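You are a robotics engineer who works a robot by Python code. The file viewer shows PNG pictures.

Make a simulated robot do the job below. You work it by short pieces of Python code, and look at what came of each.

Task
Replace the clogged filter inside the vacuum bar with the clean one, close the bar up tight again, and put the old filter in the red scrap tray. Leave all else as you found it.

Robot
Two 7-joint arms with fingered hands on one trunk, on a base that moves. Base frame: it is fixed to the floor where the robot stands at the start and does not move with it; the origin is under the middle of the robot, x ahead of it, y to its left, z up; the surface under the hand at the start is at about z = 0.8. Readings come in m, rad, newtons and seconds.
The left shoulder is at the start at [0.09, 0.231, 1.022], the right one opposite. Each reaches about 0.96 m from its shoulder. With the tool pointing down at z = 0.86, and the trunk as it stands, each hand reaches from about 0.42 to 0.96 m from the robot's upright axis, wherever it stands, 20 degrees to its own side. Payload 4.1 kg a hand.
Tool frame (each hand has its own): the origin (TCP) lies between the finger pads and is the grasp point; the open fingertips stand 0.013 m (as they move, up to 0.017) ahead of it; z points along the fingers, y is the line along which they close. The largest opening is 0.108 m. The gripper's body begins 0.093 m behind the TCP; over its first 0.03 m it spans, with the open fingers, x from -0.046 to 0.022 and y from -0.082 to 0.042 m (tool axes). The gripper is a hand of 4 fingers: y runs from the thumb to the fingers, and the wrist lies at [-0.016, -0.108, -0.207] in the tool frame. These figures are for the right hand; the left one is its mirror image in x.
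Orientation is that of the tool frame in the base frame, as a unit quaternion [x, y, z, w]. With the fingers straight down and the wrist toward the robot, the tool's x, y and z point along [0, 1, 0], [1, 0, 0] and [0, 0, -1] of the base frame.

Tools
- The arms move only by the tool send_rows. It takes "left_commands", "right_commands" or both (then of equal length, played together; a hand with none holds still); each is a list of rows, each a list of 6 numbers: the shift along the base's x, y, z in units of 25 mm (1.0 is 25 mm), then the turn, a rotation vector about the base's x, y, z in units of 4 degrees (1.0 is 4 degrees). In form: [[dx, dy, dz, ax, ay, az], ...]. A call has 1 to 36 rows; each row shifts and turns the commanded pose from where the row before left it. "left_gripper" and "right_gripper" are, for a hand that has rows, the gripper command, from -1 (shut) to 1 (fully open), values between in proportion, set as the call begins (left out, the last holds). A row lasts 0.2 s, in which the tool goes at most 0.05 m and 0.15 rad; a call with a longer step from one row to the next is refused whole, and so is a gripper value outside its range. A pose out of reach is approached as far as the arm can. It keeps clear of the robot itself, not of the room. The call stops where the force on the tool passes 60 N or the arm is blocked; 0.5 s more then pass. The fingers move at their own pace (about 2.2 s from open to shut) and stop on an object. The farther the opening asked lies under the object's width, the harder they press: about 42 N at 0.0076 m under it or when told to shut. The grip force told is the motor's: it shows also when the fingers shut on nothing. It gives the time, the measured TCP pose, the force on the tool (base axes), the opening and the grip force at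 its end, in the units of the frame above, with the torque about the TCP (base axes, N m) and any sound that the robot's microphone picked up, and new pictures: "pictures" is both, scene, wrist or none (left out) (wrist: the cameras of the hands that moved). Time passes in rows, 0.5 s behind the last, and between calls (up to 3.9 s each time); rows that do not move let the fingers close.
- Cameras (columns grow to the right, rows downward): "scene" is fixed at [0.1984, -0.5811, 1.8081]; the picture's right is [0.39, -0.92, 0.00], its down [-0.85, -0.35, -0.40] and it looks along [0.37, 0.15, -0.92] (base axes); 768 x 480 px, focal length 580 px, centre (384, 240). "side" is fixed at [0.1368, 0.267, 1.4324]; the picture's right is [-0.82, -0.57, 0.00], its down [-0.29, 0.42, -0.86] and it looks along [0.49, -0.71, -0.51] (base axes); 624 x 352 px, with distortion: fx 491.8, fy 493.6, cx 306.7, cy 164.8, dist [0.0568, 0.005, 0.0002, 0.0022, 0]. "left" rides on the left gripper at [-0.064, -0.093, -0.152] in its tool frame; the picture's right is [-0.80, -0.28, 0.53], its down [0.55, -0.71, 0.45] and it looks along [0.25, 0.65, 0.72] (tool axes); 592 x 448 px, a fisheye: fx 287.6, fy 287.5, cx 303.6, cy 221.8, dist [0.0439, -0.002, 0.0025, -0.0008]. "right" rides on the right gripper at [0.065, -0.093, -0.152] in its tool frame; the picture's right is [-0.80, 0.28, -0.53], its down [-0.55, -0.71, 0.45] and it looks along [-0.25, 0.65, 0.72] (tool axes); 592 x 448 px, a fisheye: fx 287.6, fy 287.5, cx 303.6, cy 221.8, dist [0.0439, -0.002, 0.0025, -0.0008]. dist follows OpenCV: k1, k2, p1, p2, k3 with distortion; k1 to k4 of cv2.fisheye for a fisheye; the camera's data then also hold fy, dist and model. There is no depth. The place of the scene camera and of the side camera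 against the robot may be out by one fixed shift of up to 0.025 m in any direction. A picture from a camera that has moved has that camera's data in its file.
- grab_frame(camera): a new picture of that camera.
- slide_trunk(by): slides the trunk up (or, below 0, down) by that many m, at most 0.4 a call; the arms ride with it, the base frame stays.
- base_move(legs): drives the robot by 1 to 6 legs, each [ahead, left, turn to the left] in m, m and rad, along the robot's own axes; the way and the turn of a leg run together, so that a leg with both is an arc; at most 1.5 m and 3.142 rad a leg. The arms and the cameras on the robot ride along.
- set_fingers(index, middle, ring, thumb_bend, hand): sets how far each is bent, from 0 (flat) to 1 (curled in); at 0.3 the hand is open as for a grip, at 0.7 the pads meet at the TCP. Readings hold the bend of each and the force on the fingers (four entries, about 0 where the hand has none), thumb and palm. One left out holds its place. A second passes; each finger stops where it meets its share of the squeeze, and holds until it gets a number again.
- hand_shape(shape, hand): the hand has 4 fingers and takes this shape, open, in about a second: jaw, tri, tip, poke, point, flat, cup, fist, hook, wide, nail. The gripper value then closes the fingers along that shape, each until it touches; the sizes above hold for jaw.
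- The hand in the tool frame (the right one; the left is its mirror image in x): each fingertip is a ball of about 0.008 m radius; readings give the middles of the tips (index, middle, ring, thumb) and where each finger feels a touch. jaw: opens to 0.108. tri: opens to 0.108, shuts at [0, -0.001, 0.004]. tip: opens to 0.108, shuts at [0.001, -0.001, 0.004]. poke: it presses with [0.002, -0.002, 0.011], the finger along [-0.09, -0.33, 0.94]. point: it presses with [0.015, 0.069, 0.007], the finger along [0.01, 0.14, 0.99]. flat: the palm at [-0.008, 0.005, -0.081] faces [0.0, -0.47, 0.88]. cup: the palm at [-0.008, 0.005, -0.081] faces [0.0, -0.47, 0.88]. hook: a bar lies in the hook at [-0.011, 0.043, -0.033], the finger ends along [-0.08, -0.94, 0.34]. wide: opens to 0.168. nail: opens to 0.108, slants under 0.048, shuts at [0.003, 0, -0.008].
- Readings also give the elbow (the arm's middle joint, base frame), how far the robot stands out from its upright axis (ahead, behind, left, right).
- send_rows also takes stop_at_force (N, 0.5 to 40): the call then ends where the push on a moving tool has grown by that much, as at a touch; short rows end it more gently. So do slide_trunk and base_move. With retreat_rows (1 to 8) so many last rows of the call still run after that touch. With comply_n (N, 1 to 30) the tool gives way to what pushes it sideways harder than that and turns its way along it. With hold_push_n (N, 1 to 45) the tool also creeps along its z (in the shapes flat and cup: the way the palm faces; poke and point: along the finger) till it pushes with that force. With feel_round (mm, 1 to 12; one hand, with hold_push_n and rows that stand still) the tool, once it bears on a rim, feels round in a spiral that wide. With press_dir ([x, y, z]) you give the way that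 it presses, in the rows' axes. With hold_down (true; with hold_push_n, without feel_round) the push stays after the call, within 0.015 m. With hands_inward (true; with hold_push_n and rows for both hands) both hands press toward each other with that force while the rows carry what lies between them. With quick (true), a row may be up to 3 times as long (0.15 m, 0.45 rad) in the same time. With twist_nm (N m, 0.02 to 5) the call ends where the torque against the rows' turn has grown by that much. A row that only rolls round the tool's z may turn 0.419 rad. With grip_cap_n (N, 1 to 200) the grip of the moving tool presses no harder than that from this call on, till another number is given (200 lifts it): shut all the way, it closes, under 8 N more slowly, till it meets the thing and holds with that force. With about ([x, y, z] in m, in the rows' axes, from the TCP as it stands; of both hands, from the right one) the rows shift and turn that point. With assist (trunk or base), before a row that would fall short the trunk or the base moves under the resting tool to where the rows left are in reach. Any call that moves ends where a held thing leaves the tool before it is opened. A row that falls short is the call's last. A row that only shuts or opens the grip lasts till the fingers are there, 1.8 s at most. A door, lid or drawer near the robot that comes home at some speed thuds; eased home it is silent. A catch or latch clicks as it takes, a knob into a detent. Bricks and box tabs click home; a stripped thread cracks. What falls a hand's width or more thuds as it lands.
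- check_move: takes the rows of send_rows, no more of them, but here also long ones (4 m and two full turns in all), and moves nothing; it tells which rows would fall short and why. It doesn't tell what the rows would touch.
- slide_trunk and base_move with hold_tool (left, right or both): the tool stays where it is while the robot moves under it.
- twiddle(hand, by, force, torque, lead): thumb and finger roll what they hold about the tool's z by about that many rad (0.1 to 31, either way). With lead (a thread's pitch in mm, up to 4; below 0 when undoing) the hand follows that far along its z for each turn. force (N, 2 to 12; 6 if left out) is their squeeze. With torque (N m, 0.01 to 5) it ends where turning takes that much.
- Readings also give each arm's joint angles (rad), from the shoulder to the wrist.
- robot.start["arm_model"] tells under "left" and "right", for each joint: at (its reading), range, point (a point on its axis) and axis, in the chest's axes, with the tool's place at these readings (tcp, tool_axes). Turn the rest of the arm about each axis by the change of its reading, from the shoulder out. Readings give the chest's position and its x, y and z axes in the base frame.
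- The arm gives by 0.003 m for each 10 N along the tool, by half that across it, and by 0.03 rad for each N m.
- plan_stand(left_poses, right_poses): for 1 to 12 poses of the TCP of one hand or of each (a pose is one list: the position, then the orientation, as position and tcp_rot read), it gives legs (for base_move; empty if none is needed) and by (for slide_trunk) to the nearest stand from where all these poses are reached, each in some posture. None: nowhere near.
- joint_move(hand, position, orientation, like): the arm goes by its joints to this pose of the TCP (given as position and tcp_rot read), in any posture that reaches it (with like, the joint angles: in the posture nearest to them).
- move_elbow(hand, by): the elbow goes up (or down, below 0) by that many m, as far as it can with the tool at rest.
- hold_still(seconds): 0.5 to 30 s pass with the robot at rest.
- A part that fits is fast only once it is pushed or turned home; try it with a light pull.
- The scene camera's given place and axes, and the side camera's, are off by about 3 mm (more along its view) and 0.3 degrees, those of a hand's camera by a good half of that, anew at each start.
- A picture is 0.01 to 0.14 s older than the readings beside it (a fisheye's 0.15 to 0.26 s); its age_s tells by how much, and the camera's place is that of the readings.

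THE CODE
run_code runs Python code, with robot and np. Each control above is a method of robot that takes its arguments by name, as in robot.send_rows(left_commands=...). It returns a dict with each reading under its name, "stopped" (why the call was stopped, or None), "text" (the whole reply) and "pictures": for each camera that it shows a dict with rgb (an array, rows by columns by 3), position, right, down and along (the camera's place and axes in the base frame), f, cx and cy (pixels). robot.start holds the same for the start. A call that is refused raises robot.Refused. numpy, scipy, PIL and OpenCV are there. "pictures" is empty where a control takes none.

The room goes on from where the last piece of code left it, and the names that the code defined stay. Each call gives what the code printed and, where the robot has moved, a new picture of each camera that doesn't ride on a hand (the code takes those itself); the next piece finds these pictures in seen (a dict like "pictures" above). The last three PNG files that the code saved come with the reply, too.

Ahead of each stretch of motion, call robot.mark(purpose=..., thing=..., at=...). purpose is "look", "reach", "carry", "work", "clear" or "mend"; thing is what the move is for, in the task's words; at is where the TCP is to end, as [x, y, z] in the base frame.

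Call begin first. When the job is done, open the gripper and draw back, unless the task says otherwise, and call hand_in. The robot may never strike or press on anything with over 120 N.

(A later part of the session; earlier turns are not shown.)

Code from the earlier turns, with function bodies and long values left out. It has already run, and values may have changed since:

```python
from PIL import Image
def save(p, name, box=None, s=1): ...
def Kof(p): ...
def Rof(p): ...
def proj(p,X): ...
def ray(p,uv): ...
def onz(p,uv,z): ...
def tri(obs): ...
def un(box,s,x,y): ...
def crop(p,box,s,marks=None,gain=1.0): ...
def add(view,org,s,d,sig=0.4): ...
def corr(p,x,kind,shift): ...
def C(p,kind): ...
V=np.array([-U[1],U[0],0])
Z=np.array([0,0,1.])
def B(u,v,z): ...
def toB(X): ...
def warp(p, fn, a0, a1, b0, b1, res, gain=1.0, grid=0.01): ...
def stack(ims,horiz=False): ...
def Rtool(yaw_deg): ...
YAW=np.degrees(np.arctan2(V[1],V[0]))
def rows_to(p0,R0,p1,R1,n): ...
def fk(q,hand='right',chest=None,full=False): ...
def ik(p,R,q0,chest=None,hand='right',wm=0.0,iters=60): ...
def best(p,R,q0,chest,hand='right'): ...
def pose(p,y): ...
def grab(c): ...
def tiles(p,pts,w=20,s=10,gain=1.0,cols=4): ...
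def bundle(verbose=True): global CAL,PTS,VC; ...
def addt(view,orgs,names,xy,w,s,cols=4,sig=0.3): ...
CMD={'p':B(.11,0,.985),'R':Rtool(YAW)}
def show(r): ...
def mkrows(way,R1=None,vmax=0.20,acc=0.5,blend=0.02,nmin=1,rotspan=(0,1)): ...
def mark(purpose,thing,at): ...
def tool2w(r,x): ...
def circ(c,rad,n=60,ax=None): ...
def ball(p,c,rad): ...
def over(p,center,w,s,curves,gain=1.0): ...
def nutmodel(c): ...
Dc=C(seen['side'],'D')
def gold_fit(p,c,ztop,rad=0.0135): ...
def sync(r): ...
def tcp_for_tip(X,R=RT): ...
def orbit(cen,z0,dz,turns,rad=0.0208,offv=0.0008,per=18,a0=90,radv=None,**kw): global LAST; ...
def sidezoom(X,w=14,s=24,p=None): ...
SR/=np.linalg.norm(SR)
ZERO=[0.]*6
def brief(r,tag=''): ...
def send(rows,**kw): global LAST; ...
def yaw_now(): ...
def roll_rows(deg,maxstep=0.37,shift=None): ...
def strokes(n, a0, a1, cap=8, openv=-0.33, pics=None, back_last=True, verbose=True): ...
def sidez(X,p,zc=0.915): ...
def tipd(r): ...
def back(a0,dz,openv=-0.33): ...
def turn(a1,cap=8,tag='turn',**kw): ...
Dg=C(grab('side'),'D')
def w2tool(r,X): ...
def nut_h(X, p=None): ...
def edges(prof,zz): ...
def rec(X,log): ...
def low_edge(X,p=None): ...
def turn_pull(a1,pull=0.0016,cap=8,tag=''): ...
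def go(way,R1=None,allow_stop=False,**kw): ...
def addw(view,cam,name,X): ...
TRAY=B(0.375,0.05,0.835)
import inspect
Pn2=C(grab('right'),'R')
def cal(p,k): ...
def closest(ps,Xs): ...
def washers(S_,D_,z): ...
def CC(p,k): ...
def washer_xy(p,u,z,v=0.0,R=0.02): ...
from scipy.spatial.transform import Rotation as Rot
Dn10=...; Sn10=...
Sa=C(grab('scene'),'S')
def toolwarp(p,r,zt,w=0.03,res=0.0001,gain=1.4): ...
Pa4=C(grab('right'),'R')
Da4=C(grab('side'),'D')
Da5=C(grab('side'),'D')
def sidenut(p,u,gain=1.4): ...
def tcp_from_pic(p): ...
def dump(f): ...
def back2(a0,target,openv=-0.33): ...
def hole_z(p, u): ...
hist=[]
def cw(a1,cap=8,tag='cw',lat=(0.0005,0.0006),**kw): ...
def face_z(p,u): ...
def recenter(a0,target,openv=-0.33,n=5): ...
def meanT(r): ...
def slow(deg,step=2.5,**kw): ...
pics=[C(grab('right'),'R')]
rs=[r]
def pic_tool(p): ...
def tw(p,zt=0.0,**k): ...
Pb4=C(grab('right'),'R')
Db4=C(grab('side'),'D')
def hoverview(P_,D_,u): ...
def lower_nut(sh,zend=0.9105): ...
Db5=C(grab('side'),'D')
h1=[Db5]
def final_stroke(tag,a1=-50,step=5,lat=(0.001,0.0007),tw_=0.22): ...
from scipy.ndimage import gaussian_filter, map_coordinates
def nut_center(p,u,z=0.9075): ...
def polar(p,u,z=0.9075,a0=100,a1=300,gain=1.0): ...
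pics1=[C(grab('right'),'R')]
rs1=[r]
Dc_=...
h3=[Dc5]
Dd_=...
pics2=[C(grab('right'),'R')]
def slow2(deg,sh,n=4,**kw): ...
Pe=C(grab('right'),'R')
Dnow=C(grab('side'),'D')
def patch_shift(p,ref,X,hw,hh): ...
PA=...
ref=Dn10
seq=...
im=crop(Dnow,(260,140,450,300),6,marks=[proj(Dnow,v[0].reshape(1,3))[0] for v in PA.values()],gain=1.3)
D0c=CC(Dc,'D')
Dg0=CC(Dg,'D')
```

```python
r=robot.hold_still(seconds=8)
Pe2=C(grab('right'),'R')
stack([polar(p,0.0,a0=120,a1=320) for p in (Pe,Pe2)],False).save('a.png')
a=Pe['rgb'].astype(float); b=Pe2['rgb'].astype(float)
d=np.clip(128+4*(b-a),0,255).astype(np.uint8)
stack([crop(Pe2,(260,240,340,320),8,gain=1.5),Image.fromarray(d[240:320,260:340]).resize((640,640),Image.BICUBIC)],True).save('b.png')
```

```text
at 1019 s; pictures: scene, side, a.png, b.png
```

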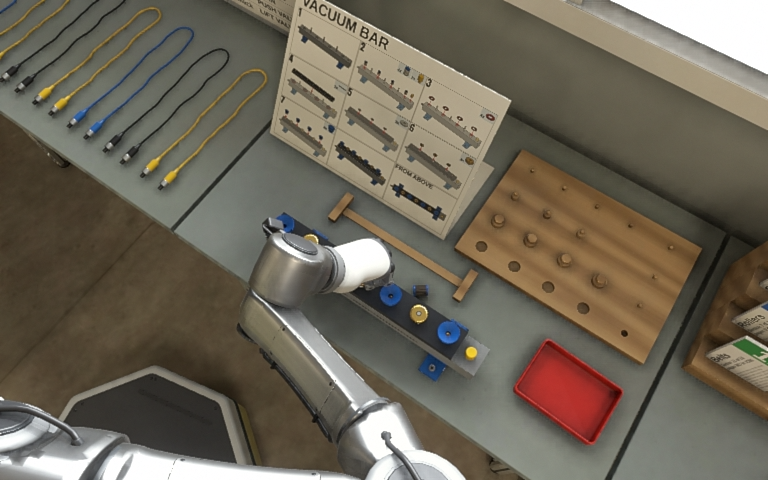

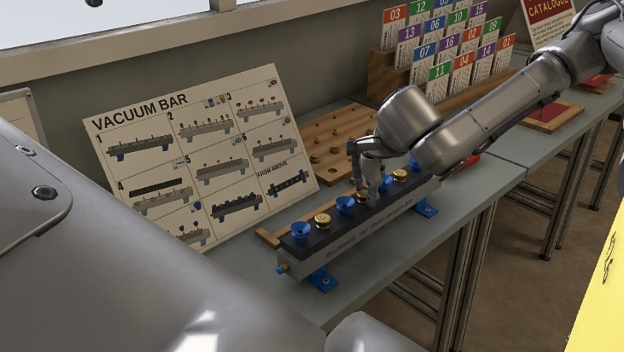

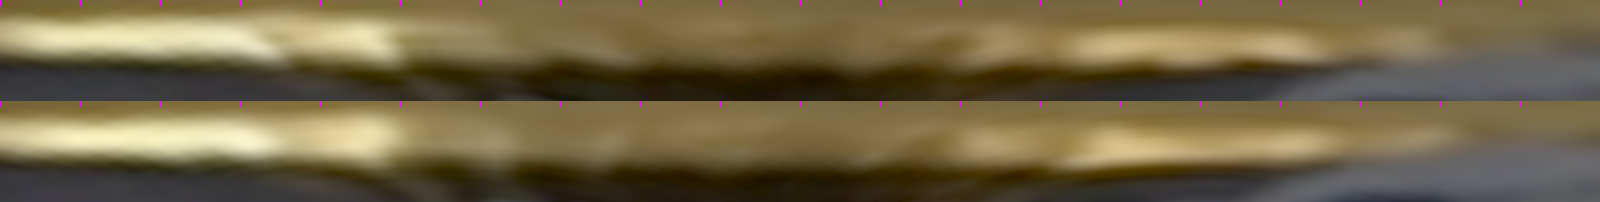

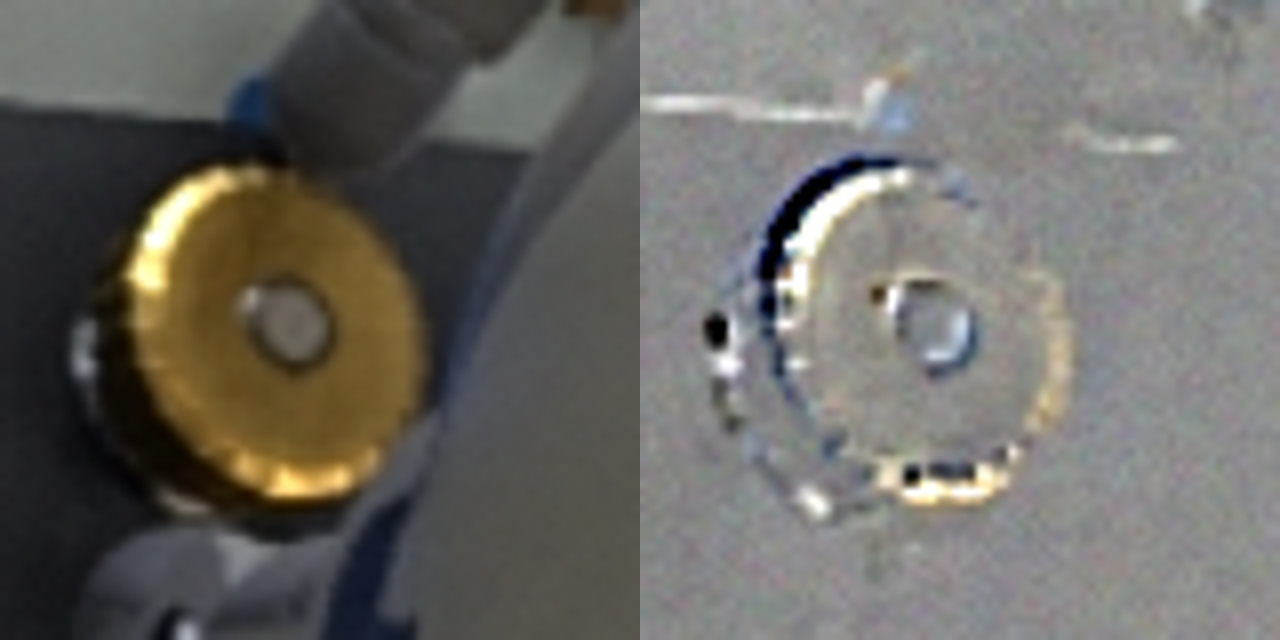

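```python
mark('reach','thumb nut',B(-0.1095,0.0,0.906))
p0=CMD['p'].copy()
r=go([p0+0.045*Z,B(-0.1095,0.0,0.95),B(-0.1095,0.0,0.922)],R1=Rtool(YAW+15),vmax=0.2,blend=0.015,rotspan=(0.1,0.8))
Pf=C(grab('right'),'R')
t=toB(pic_tool(Pf)['right_position']); c=nut_center(Pf,-0.11,0.9078); print(np.round(t*1000,1),np.round(np.array(c)*1000,1))
warp(Pf,lambda a,b:B(a,b,0.9078),-0.135,-0.085,-0.025,0.025,0.0001,grid=0.005,gain=1.3).save('a.png')
```

```text
t 1022.3 stop None | pos [ 0.5193 -0.309   0.9218] B [-0.1095  0.0001  0.9218] | cmdB [-0.1095  0.      0.922 ] | F [0.1, 0.1, 0.2] T [-0.01, 0.0, 0.02] | open 0.0375 grip 0.1 [0.0, 0.0, 0.1, 0.1, 0.0, 0.0]
   q [0.644, 1.412, -1.168, 2.382, 0.414, -1.054, 1.412] tips [0.0002, 0.0257, 0.0037] [-0.0023, -0.0268, 0.0028] rotErr [-1.2 -7.1 -5.9]
   >> right joints allow a turn about the tool's z of: [1.571, -0.873]
[-109.1    0.4  922.5] [-108.9   -0.5]
at 1022 s; pictures: scene, side, a.png
```

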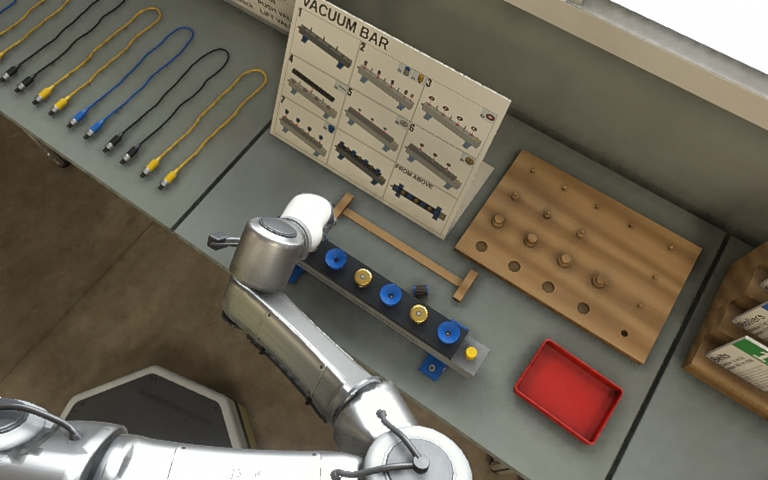

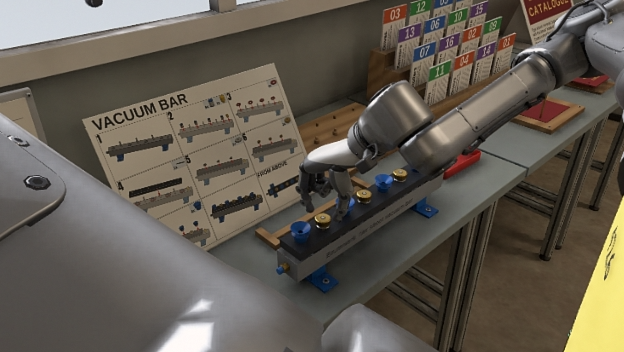

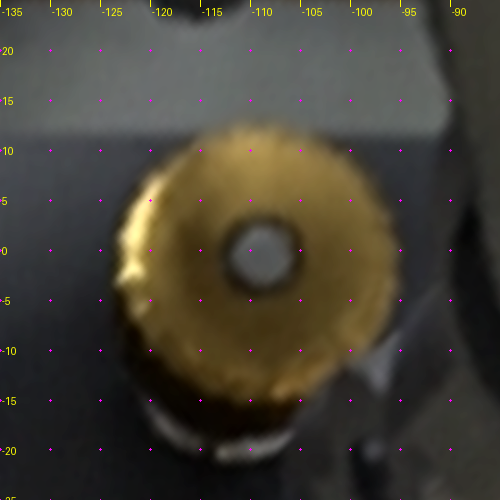

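```python
r=go([B(-0.1095,-0.0009,0.914),B(-0.1095,-0.0009,0.9058)],vmax=0.05,blend=0.002)
Pf2=C(grab('right'),'R')
tw(Pf2,-0.002,w=0.02).save('a.png')
```

```text
t 1023.2 stop None | pos [ 0.5187 -0.3093  0.9073] B [-0.1091 -0.0004  0.9073] | cmdB [-0.1095 -0.0009  0.9058] | F [0.5, 0.6, -0.7] T [-0.03, -0.04, -0.02] | open 0.0375 grip 0.0 [0.0, 0.0, 0.0, 0.1, 0.0, 0.1]
   q [0.616, 1.389, -1.175, 2.36, 0.375, -1.047, 1.417] tips [0.0002, 0.0257, 0.0037] [-0.0023, -0.0268, 0.0028] rotErr [ 0.2 -5.7 -7.4]
   >> right joints allow a turn about the tool's z of: [1.571, -0.873]
at 1023 s; pictures: scene, side, a.png
```

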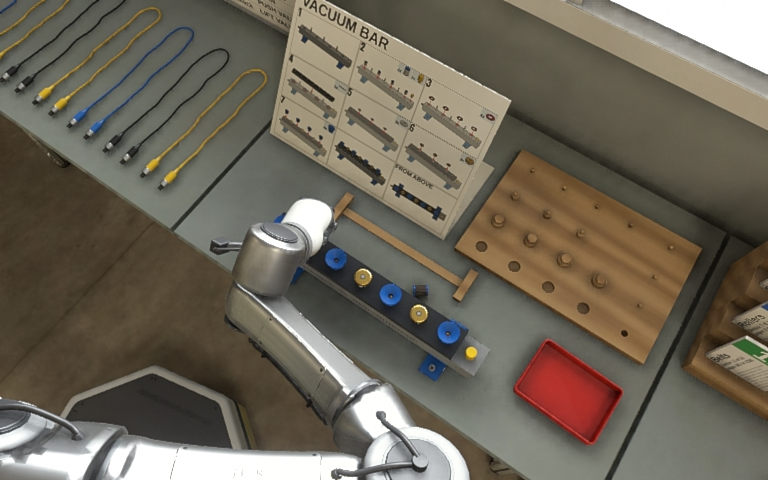

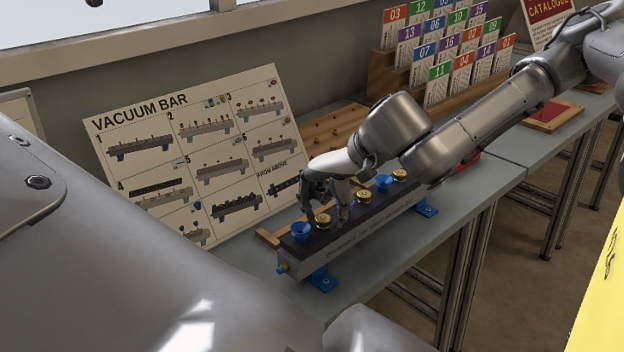

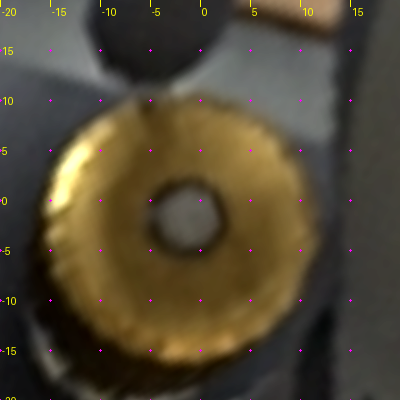

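```python
Pf2=C(grab('right'),'R')
tw(Pf2,-0.002,w=0.02).save('a.png'); print(toB(pic_tool(Pf2)['right_position']))
```

```text
[-0.1086  0.0001  0.9072]
at 1023 s; pictures: a.png
```

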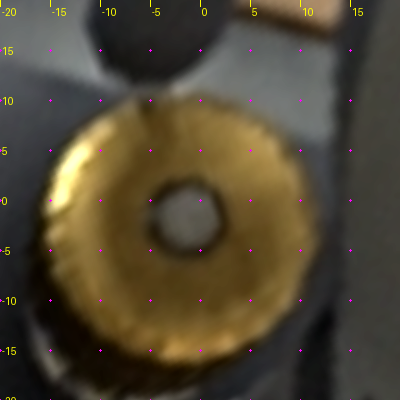

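```python
mark('work','thumb nut',B(-0.1095,-0.001,0.9055))
r=send([[0,0,-0.03,0,0,0]]+[ZERO]*6,right_gripper=-1.0,grip_cap_n=19); brief(r,'grip')
def second_pass(u,ymin,Tstop=0.22):
    global r
    ps=[C(grab('right'),'R')]
    while not r['stopped'] and yaw_now()>ymin and abs(meanT(r))<Tstop and np.linalg.norm(r['right_force'])<9:
        r=slow(-8,step=2,twist_nm=0.24); brief(r,'y%.0f td%.1f ix%.1f'%(yaw_now(),tipd(r)*1000,r['right_fingertips'][0][0]*1000))
        ps.append(C(grab('right'),'R'))
    return ps
pics1b=second_pass(-0.11,-14)
stack([polar(p,-0.11) for p in [Pf2]+pics1b],False).save('a.png')
stack([tw(p,-0.002,w=0.02,res=0.00015) for p in pics1b],True).save('b.png')
```

```text
grip t1025.7 B(-110.2,-0.6,906.4) F(-0.4,3.6,-0.6) Tz-0.06 open21.6 ff19.1,16.9 rot[ 0. -8. -6.] 
y7 td37.3 ix2.2 t1027.0 B(-110.2,-0.8,906.5) F(1.1,4.8,0.2) Tz0.15 open21.6 ff20.4,15.6 rot[0. 0. 2.] 
y-1 td36.1 ix2.2 t1028.3 B(-112.5,-1.1,905.4) F(-5.0,3.9,0.3) Tz0.01 open21.4 ff19.6,15.2 rot[ 5. -6.  3.] 
y-9 td35.2 ix3.0 t1029.7 B(-112.9,-0.6,906.2) F(-6.9,4.7,0.2) Tz0.15 open21.4 ff20.5,15.2 rot[ 2. -3.  2.] 
y-17 td35.2 ix3.0 t1030.9 B(-113.7,0.6,907.3) F(-8.2,4.7,0.1) Tz0.27 open21.3 ff22.6,15.2 rot[ 9. -7.  6.]
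at 1031 s; pictures: scene, side, a.png, b.png
```

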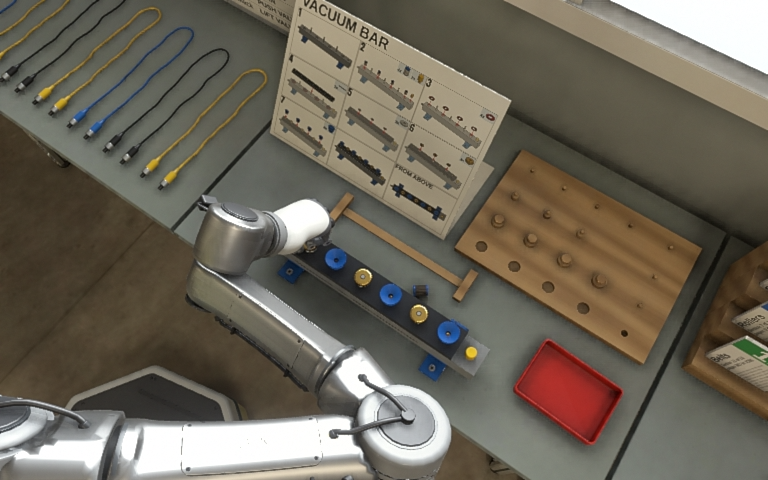

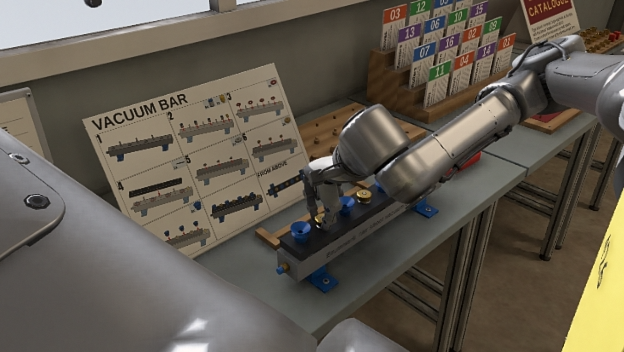

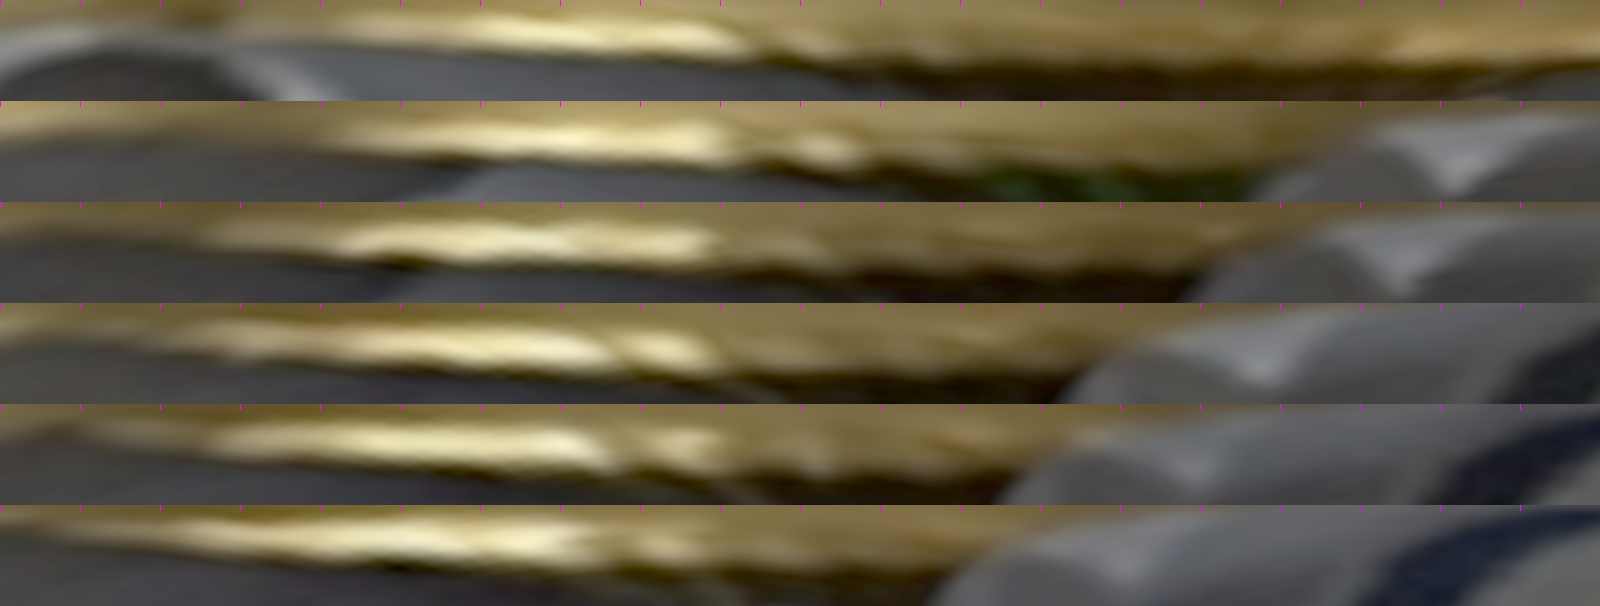

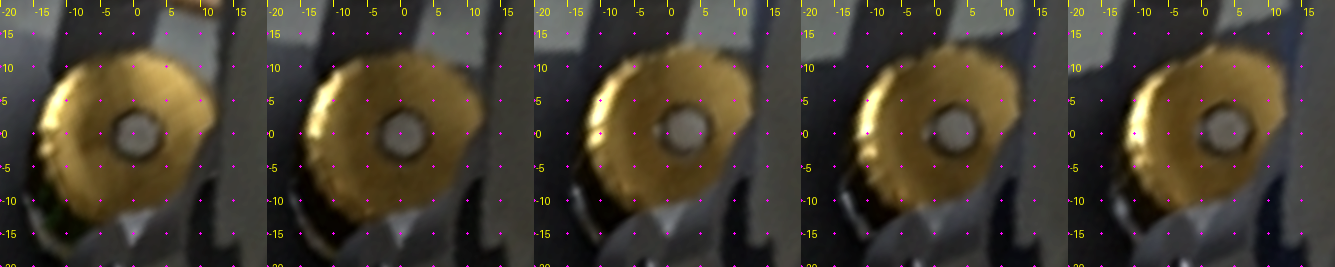

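```python
for q in rs+rs1:
    ex=[l for l in q['text'].split('\n') if not l.startswith(('left','right','t:','trunk','robot x','stands','chest'))]
    if ex: print(ex)
mark('clear','thumb nut',B(-0.1095,0.0,0.95))
r=send([ZERO],right_gripper=-0.33,grip_cap_n=8); brief(r,'open')
if not r['stopped']:
    mark('reach','thumb nut',B(0.111,0.0,0.906))
    p0=CMD['p'].copy()
    r=go([p0+0.046*Z,B(0.1105,-0.001,0.951),B(0.1105,-0.001,0.922)],R1=Rtool(YAW+10),vmax=0.22,blend=0.015,rotspan=(0.1,0.8),tail=1)
    Pg=C(grab('right'),'R')
    t=toB(pic_tool(Pg)['right_position']); c=nut_center(Pg,0.11,0.9078); print(np.round(t*1000,1),np.round(np.array(c)*1000,1))
    warp(Pg,lambda a,b:B(a,b,0.9078),0.085,0.135,-0.025,0.025,0.0001,grid=0.005,gain=1.3).save('a.png')
```

```text
open t1033.3 B(-115.5,0.6,905.8) F(-0.2,-0.2,-0.1) Tz0.01 open36.1 ff0.1,0.1 rot[11. -7. 14.] 
t 1035.7 stop None | pos [ 0.4734 -0.5245  0.9236] B [ 0.1108 -0.0013  0.9236] | cmdB [ 0.1105 -0.001   0.922 ] | F [-0.5, 0.2, -0.3] T [0.03, -0.02, 0.0] | open 0.0361 grip 0.2 [0.0, 0.0, 0.0, 0.1, 0.0, 0.1]
   q [0.288, 1.866, -1.059, 2.143, 0.367, -0.382, 1.466] tips [-0.0002, 0.0265, 0.0039] [-0.0021, -0.0267, 0.0022] rotErr [ 1.4  1.4 -7.8]
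   >> right joints allow a turn about the tool's z of: [2.094, -0.175]
[109.9   0.5 922.3] [109.1  -1.9]
at 1036 s; pictures: scene, side, a.png
```

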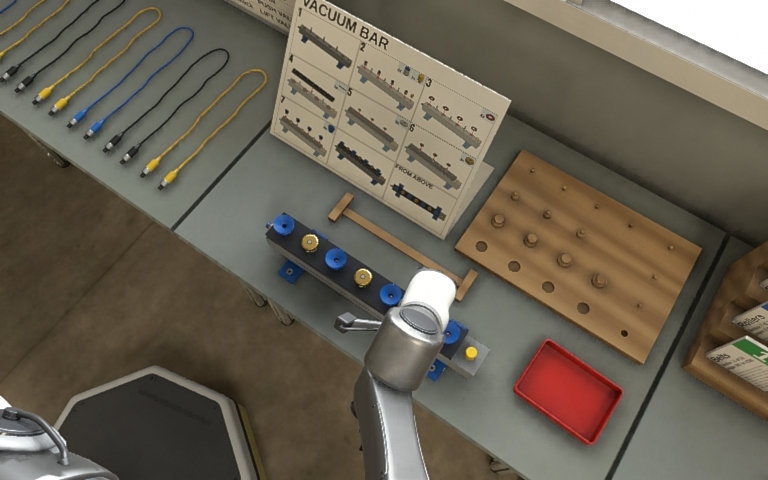

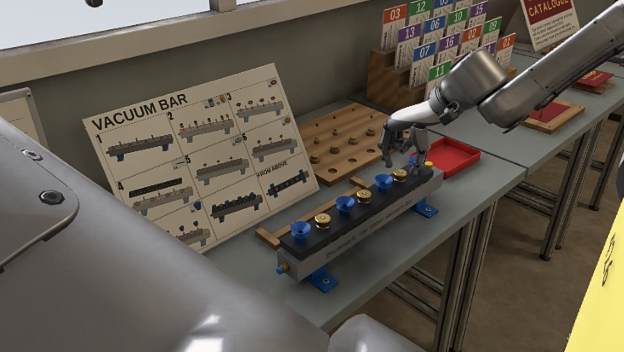

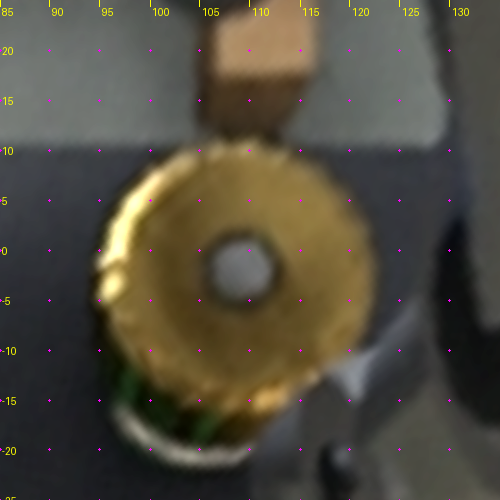

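```python
r=go([B(0.1103,-0.0024,0.914),B(0.1103,-0.0024,0.9052)],vmax=0.05,blend=0.002,tail=1)
Pg2=C(grab('right'),'R')
c=nut_center(Pg2,0.11,0.9078); t=toB(pic_tool(Pg2)['right_position']); print(np.round(t*1000,1),np.round(np.array(c)*1000,1))
off=np.array(c)-t[:2]; print(off)
if np.abs(off).max()<0.002:
    mark('work','thumb nut',B(0.1103,-0.002,0.9055))
    r=send([ZERO]*5,right_gripper=-1.0,grip_cap_n=19); brief(r,'grip')
    pics3b=second_pass(0.11,-20)
    stack([polar(p,0.11) for p in [Pg2]+pics3b],False).save('a.png')
    stack([tw(p,-0.002,w=0.02,res=0.00015) for p in [Pg2]+pics3b],True).save('b.png')
```

```text
t 1036.5 stop None | pos [ 0.4735 -0.5244  0.9053] B [ 0.1107 -0.0012  0.9053] | cmdB [ 0.1103 -0.0024  0.9052] | F [-0.5, 0.0, -1.0] T [-0.01, 0.0, 0.0] | open 0.0361 grip 0.2 [0.0, 0.1, 0.0, 0.0, 0.0, 0.1]
   q [0.26, 1.829, -1.056, 2.117, 0.304, -0.384, 1.501] tips [-0.0002, 0.0265, 0.0039] [-0.0021, -0.0267, 0.0022] rotErr [ 1.4  1.4 -7.8]
   >> right joints allow a turn about the tool's z of: [2.094, -0.175]
[111.3  -2.1 905.3] [112.   -2.9]
[ 0.0007 -0.0008]
grip t1039.0 B(110.2,-1.1,905.3) F(-2.2,0.4,-0.3) Tz0.01 open23.1 ff13.2,12.4 rot[ 0.  0. -8.] 
y2 td37.9 ix0.2 t1040.4 B(109.6,-2.1,906.0) F(1.0,0.2,-0.6) Tz0.07 open21.4 ff14.6,13.3 rot[0. 3. 0.] 
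y-6 td37.7 ix0.6 t1041.7 B(109.5,-1.8,906.0) F(-0.5,2.0,0.4) Tz0.17 open21.0 ff19.5,17.5 rot[0. 0. 4.] 
y-14 td37.0 ix0.6 t1043.0 B(107.6,-1.0,907.1) F(-6.1,5.2,0.8) Tz0.10 open20.9 ff20.5,14.9 rot[4. 0. 1.] 
y-22 td36.4 ix0.6 t1044.4 B(105.6,-0.3,906.5) F(-9.0,7.3,-1.0) Tz0.23 open20.9 ff21.8,14.3 rot[ 6. -8.  2.]
at 1044 s; pictures: scene, side, a.png, b.png
```

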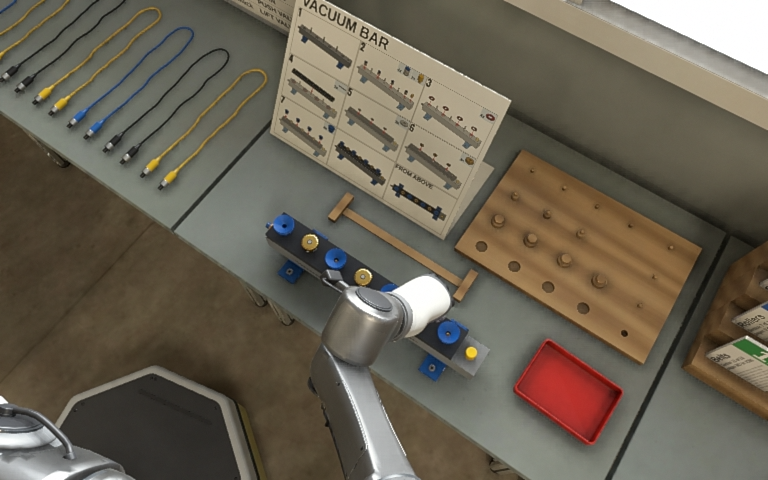

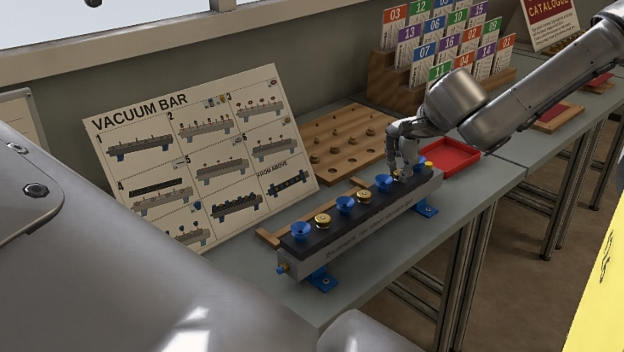

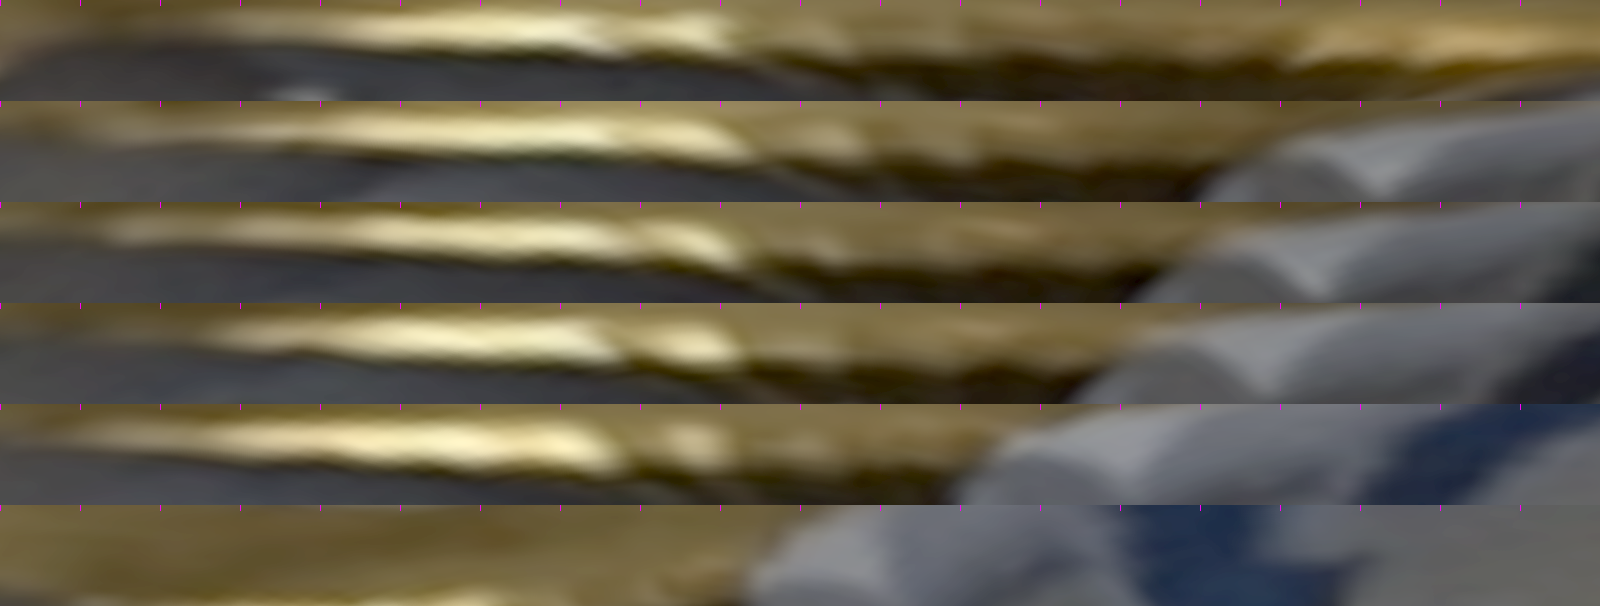

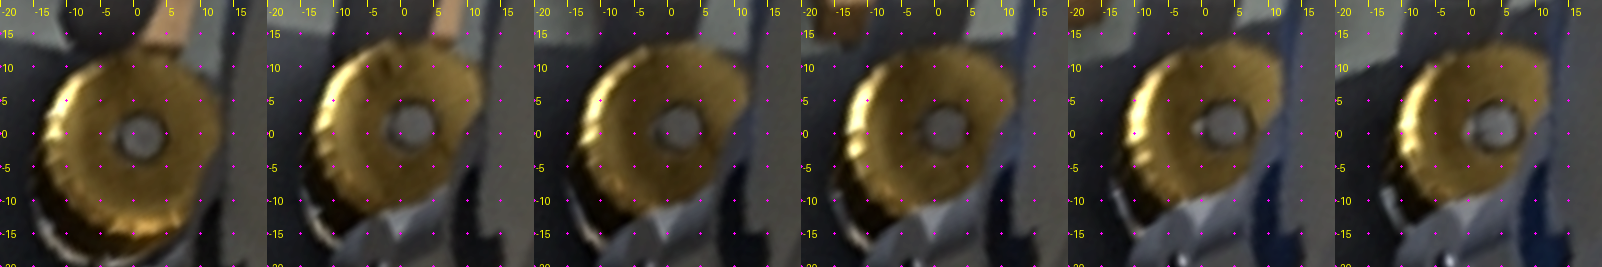

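```python
mark('clear','thumb nut',B(0.11,0.0,0.955))
r=send([ZERO],right_gripper=-0.33,grip_cap_n=8); brief(r,'open')
Ph=C(grab('right'),'R'); Dh=C(grab('side'),'D'); Sh=C(grab('scene'),'S')
ims=[warp(p,lambda a,b:B(a,b,0.811),0.04,0.12,0.02,0.10,0.00015,gain=1.8) for p in (Sn10,Pn2,Sa)]
stack(ims,True).save('a.png')
# hand profile in its y-z plane
def prof(Dp,Pp):
    t=pic_tool(Pp); o=tool2w(t,np.zeros(3)); ey=tool2w(t,np.array([0,1.,0]))-o; ez=tool2w(t,np.array([0,0,1.]))-o
    return warp(Dp,lambda a,b:o-a*ey-b*ez,-0.08,0.13,-0.02,0.22,0.0003,gain=1.5)
stack([prof(Db4,Pb4),prof(Da4,Pa4)],True).save('b.png')
```

```text
open t1046.8 B(104.1,1.5,906.2) F(-0.1,0.4,-0.4) Tz-0.01 open37.2 ff0.0,0.0 rot[ 8. -7.  8.]
at 1047 s; pictures: scene, side, a.png, b.png
```

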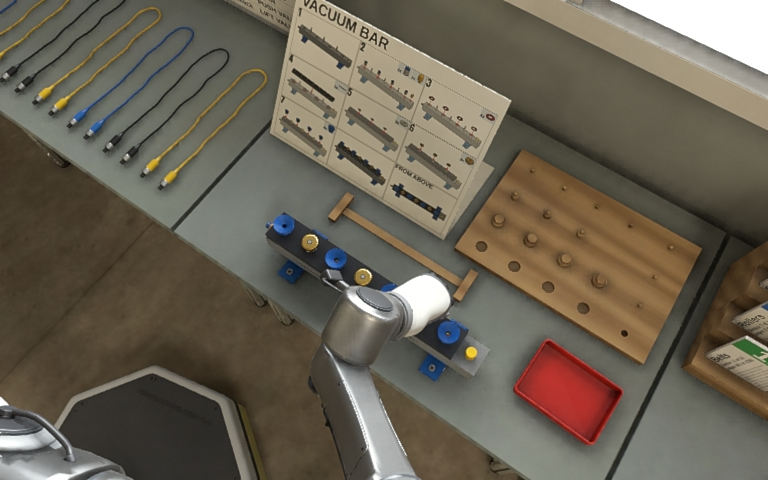

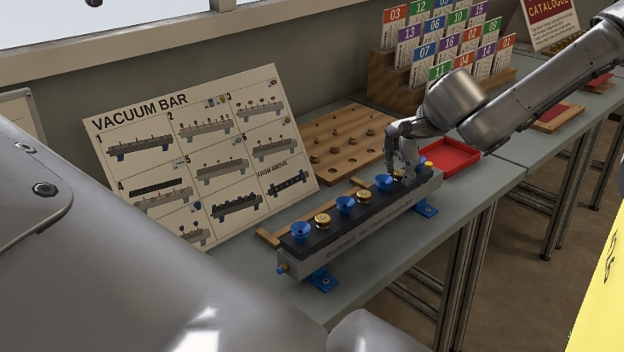

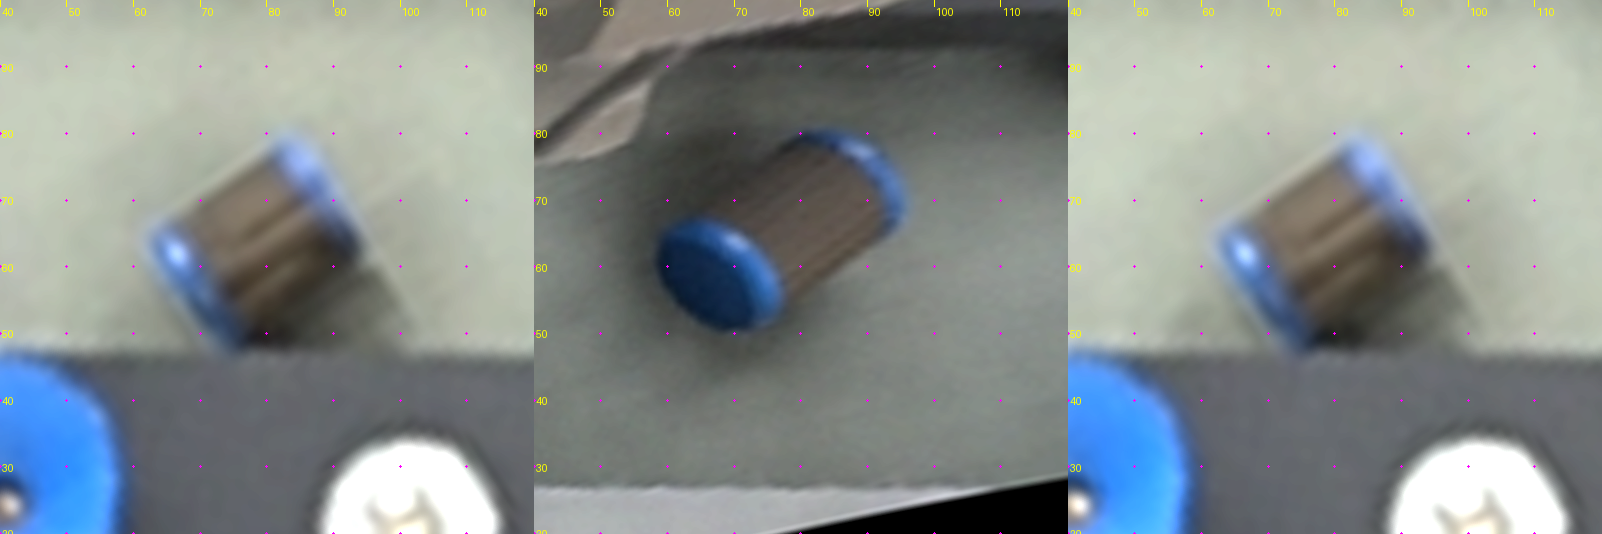

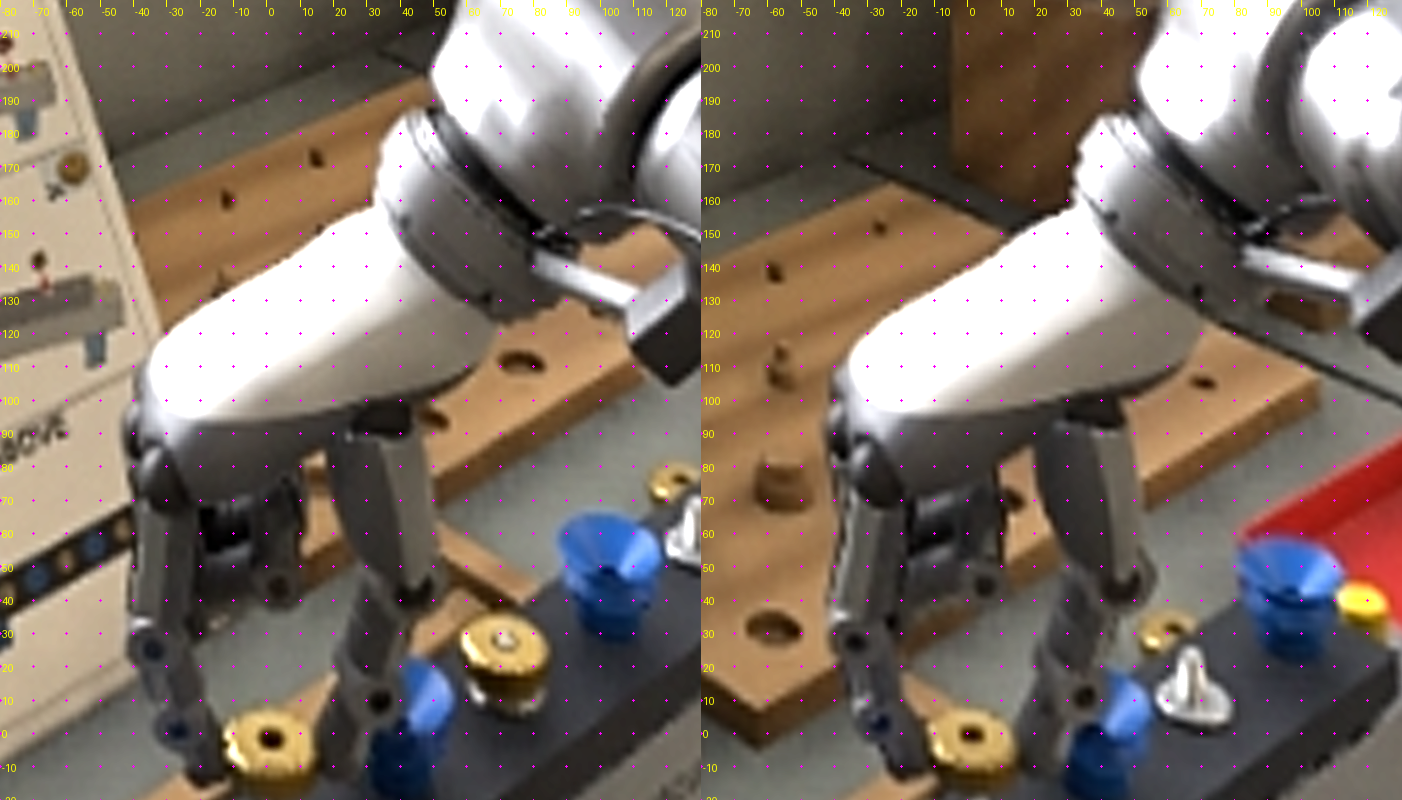

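```python
print('TRAY',toB(TRAY[0]) if isinstance(TRAY,tuple) else toB(TRAY))
# card plane from two views
cs=[((511,101),(278,64)),((444,238),(319,186)),((271,133),(148,256))]
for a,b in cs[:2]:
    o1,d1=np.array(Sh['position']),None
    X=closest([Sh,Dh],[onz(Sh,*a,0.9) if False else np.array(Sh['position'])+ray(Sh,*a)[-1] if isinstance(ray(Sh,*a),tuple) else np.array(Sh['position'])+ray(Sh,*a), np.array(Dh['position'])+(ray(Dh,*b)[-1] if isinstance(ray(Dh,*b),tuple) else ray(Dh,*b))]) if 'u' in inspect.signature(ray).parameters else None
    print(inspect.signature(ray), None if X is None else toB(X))
```

```text
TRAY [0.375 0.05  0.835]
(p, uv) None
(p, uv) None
at 1047 s; pictures: none, as the robot has not moved
```

```python
def rdir(p,uv):
    x=ray(p,uv)
    x=x[-1] if isinstance(x,tuple) else x
    return np.array(x).reshape(-1)[:3]
CP=[]
for a,b in (((511,101),(278,64)),((444,238),(319,186))):
    X=closest([Sh,Dh],[np.array(Sh['position'])+rdir(Sh,a),np.array(Dh['position'])+rdir(Dh,b)]); CP.append(toB(X)); print(toB(X))
# sphere model of the hand, tip shape, tips 49 mm apart (tool frame)
SP=[]
def seg(a,b,r0,r1,n=6):
    for t in np.linspace(0,1,n): SP.append(np.r_[np.array(a)*(1-t)+np.array(b)*t,r0*(1-t)+r1*t])
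seg((0,0.0245,0.004),(0.005,0.038,-0.03),0.008,0.010); seg((0.005,0.038,-0.03),(0.012,0.034,-0.10),0.010,0.012)
seg((-0.002,-0.0245,0.003),(-0.003,-0.044,-0.045),0.009,0.014); seg((-0.003,-0.044,-0.045),(-0.003,-0.036,-0.09),0.014,0.016)
for x in (-0.010,-0.028):
    seg((x,0.0,-0.055),(x,0.025,-0.055),0.010,0.010,3); seg((x,0.028,-0.06),(x-0.005,0.03,-0.1),0.011,0.012,3)
for x in (0.0,-0.028): seg((x,0.02,-0.105),(x,-0.045,-0.13),0.023,0.023)
SP.append(np.r_[-0.016,-0.062,-0.155,0.04]); SP.append(np.r_[-0.016,-0.108,-0.207,0.06]); SP.append(np.r_[0.065,-0.093,-0.152,0.028])
SP=np.array(SP)
def clear(p,R):
    W=p+R.apply(SP[:,:3]); Q=np.array([toB(w) for w in W]); rad=SP[:,3]
    def box(lo,hi): return (np.linalg.norm(np.maximum(np.maximum(np.array(lo)-Q,Q-np.array(hi)),0),axis=1)-rad).min()
    def cyl(u,v,r,z0,z1):
        dr=np.maximum(np.hypot(Q[:,0]-u,Q[:,1]-v)-r,0); dz=np.maximum(np.maximum(z0-Q[:,2],Q[:,2]-z1),0); return (np.hypot(dr,dz)-rad).min()
    o={'bar':box((-0.2,-0.027,0.828),(0.235,0.027,0.892)),'cups':min(cyl(u,0,0.019,0.89,0.918) for u in (-0.165,-0.055,0.055,0.165)),'nuts':min(cyl(u,0,0.015,0.89,0.909) for u in (-0.11,0,0.11)),'rest':box((-0.14,0.105,0.8),(0.15,0.13,0.812)),'board':box((0.085,0.165,0.8),(0.4,0.4,0.86))}
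    d=CP[0]-CP[1]; n=np.array([0,-d[2],d[1]]); n/=np.linalg.norm(n)
    s=(Q-CP[1])@n-rad; m=Q[:,0]<CP[0][0]+0.03
    o['card']=s[m].min() if m.any() else 1
    return {k:round(v*1000) for k,v in o.items()}
FC=B(0.0783,0.0630,0.811)
def Rg(yaw,tau):
    R=Rtool(YAW+yaw); ey=R.apply([0,1,0])
    for s in (1,-1):
        R2=Rot.from_rotvec(s*np.radians(tau)*ey)*R
        if -R2.apply([0,0,1])@V>=0: return R2
for tau in (0,15,20,25,30):
    R=Rg(-56,tau); p=FC+0.001*Z-R.apply([0,0,0.0037])
    print(tau,np.round(toB(p),4),clear(p,R))
```

```text
[0.0638 0.318  1.0641]
[0.0599 0.1752 0.811 ]
0 [0.0783 0.063  0.8157] {'bar': -5, 'cups': 1, 'nuts': 11, 'rest': 18, 'board': 65, 'card': 103}
15 [0.0778 0.0638 0.8156] {'bar': 5, 'cups': 18, 'nuts': 30, 'rest': 15, 'board': 52, 'card': 84}
20 [0.0776 0.064  0.8155] {'bar': 9, 'cups': 26, 'nuts': 34, 'rest': 14, 'board': 46, 'card': 76}
25 [0.0774 0.0643 0.8154] {'bar': 12, 'cups': 34, 'nuts': 38, 'rest': 13, 'board': 40, 'card': 72}
30 [0.0773 0.0645 0.8152] {'bar': 13, 'cups': 40, 'nuts': 44, 'rest': 12, 'board': 34, 'card': 66}
at 1047 s; pictures: none, as the robot has not moved
```

```python
RG=Rg(-56,25); PG=FC+0.001*Z-RG.apply([0,0,0.0037]); ap=-RG.apply([0,0,1.0]); ap=(ap+Z); ap/=np.linalg.norm(ap)
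p0=CMD['p'].copy(); c=toB(p0)
way=[B(c[0]-0.003,c[1],0.952),B(0.07,0.075,0.945),PG+0.08*ap,PG+0.032*ap]
kw=dict(R1=RG,vmax=0.17,acc=0.4,blend=0.02,rotspan=(0.2,0.75))
rows=mkrows(way,**kw); rows=rows[0] if isinstance(rows,tuple) else rows
p=p0.copy(); R=CMD['R']
for row in rows:
    p=p+np.array(row[:3])*0.025; R=Rot.from_rotvec(np.array(row[3:])*np.radians(4))*R
    print(np.round(toB(p),3),clear(p,R))
last=[list((PG-p)/0.025/2)+[0,0,0]]*2
ck=robot.check_move(right_commands=[list(map(float,x)) for x in list(rows)+last]); print(ck['text'][:500])
```

```text
[ 0.11  -0.002  0.907] {'bar': 3, 'cups': 23, 'nuts': -1, 'rest': 117, 'board': 141, 'card': 279}
[ 0.11  -0.002  0.914] {'bar': 10, 'cups': 23, 'nuts': -1, 'rest': 121, 'board': 144, 'card': 282}
[ 0.109 -0.002  0.923] {'bar': 19, 'cups': 24, 'nuts': 4, 'rest': 129, 'board': 148, 'card': 287}
[ 0.108 -0.002  0.936] {'bar': 32, 'cups': 27, 'nuts': 16, 'rest': 139, 'board': 153, 'card': 293}
[0.104 0.004 0.948] {'bar': 44, 'cups': 29, 'nuts': 28, 'rest': 146, 'board': 154, 'card': 240}
[0.097 0.019 0.95 ] {'bar': 47, 'cups': 24, 'nuts': 31, 'rest': 141, 'board': 143, 'card': 214}
[0.089 0.035 0.949] {'bar': 46, 'cups': 21, 'nuts': 34, 'rest': 133, 'board': 130, 'card': 176}
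[0.081 0.052 0.947] {'bar': 45, 'cups': 22, 'nuts': 43, 'rest': 127, 'board': 117, 'card': 149}
[0.073 0.069 0.942] {'bar': 45, 'cups': 29, 'nuts': 56, 'rest': 119, 'board': 103, 'card': 128}
[0.069 0.076 0.926] {'bar': 36, 'cups': 31, 'nuts': 55, 'rest': 103, 'board': 88, 'card': 114}
[0.068 0.078 0.908] {'bar': 27, 'cups': 32, 'nuts': 49, 'rest': 85, 'board': 77, 'card': 104}
[0.069 0.077 0.891] {'bar': 25, 'cups': 33, 'nuts': 45, 'rest': 69, 'board': 66, 'card': 96}
[0.07  0.075 0.876] {'bar': 23, 'cups': 32, 'nuts': 41, 'rest': 55, 'board': 58, 'card': 90}
[0.071 0.073 0.864] {'bar': 21, 'cups': 32, 'nuts': 38, 'rest': 44, 'board': 53, 'card': 86}
[0.073 0.072 0.855] {'bar': 19, 'cups': 31, 'nuts': 37, 'rest': 36, 'board': 51, 'card': 84}
[0.073 0.07  0.849] {'bar': 18, 'cups': 31, 'nuts': 36, 'rest': 32, 'board': 49, 'card': 82}
[0.074 0.07  0.847] {'bar': 18, 'cups': 31, 'nuts': 36, 'rest': 30, 'board': 49, 'card': 81}
every row is in reach
right fingertips at the last pose, as now bent (base frame): [[0.553, -0.529, 0.812], [0.555, -0.496, 0.868], [0.543, -0.498, 0.883], [0.532, -0.481, 0.815]]
at 1047 s; pictures: scene, side
```

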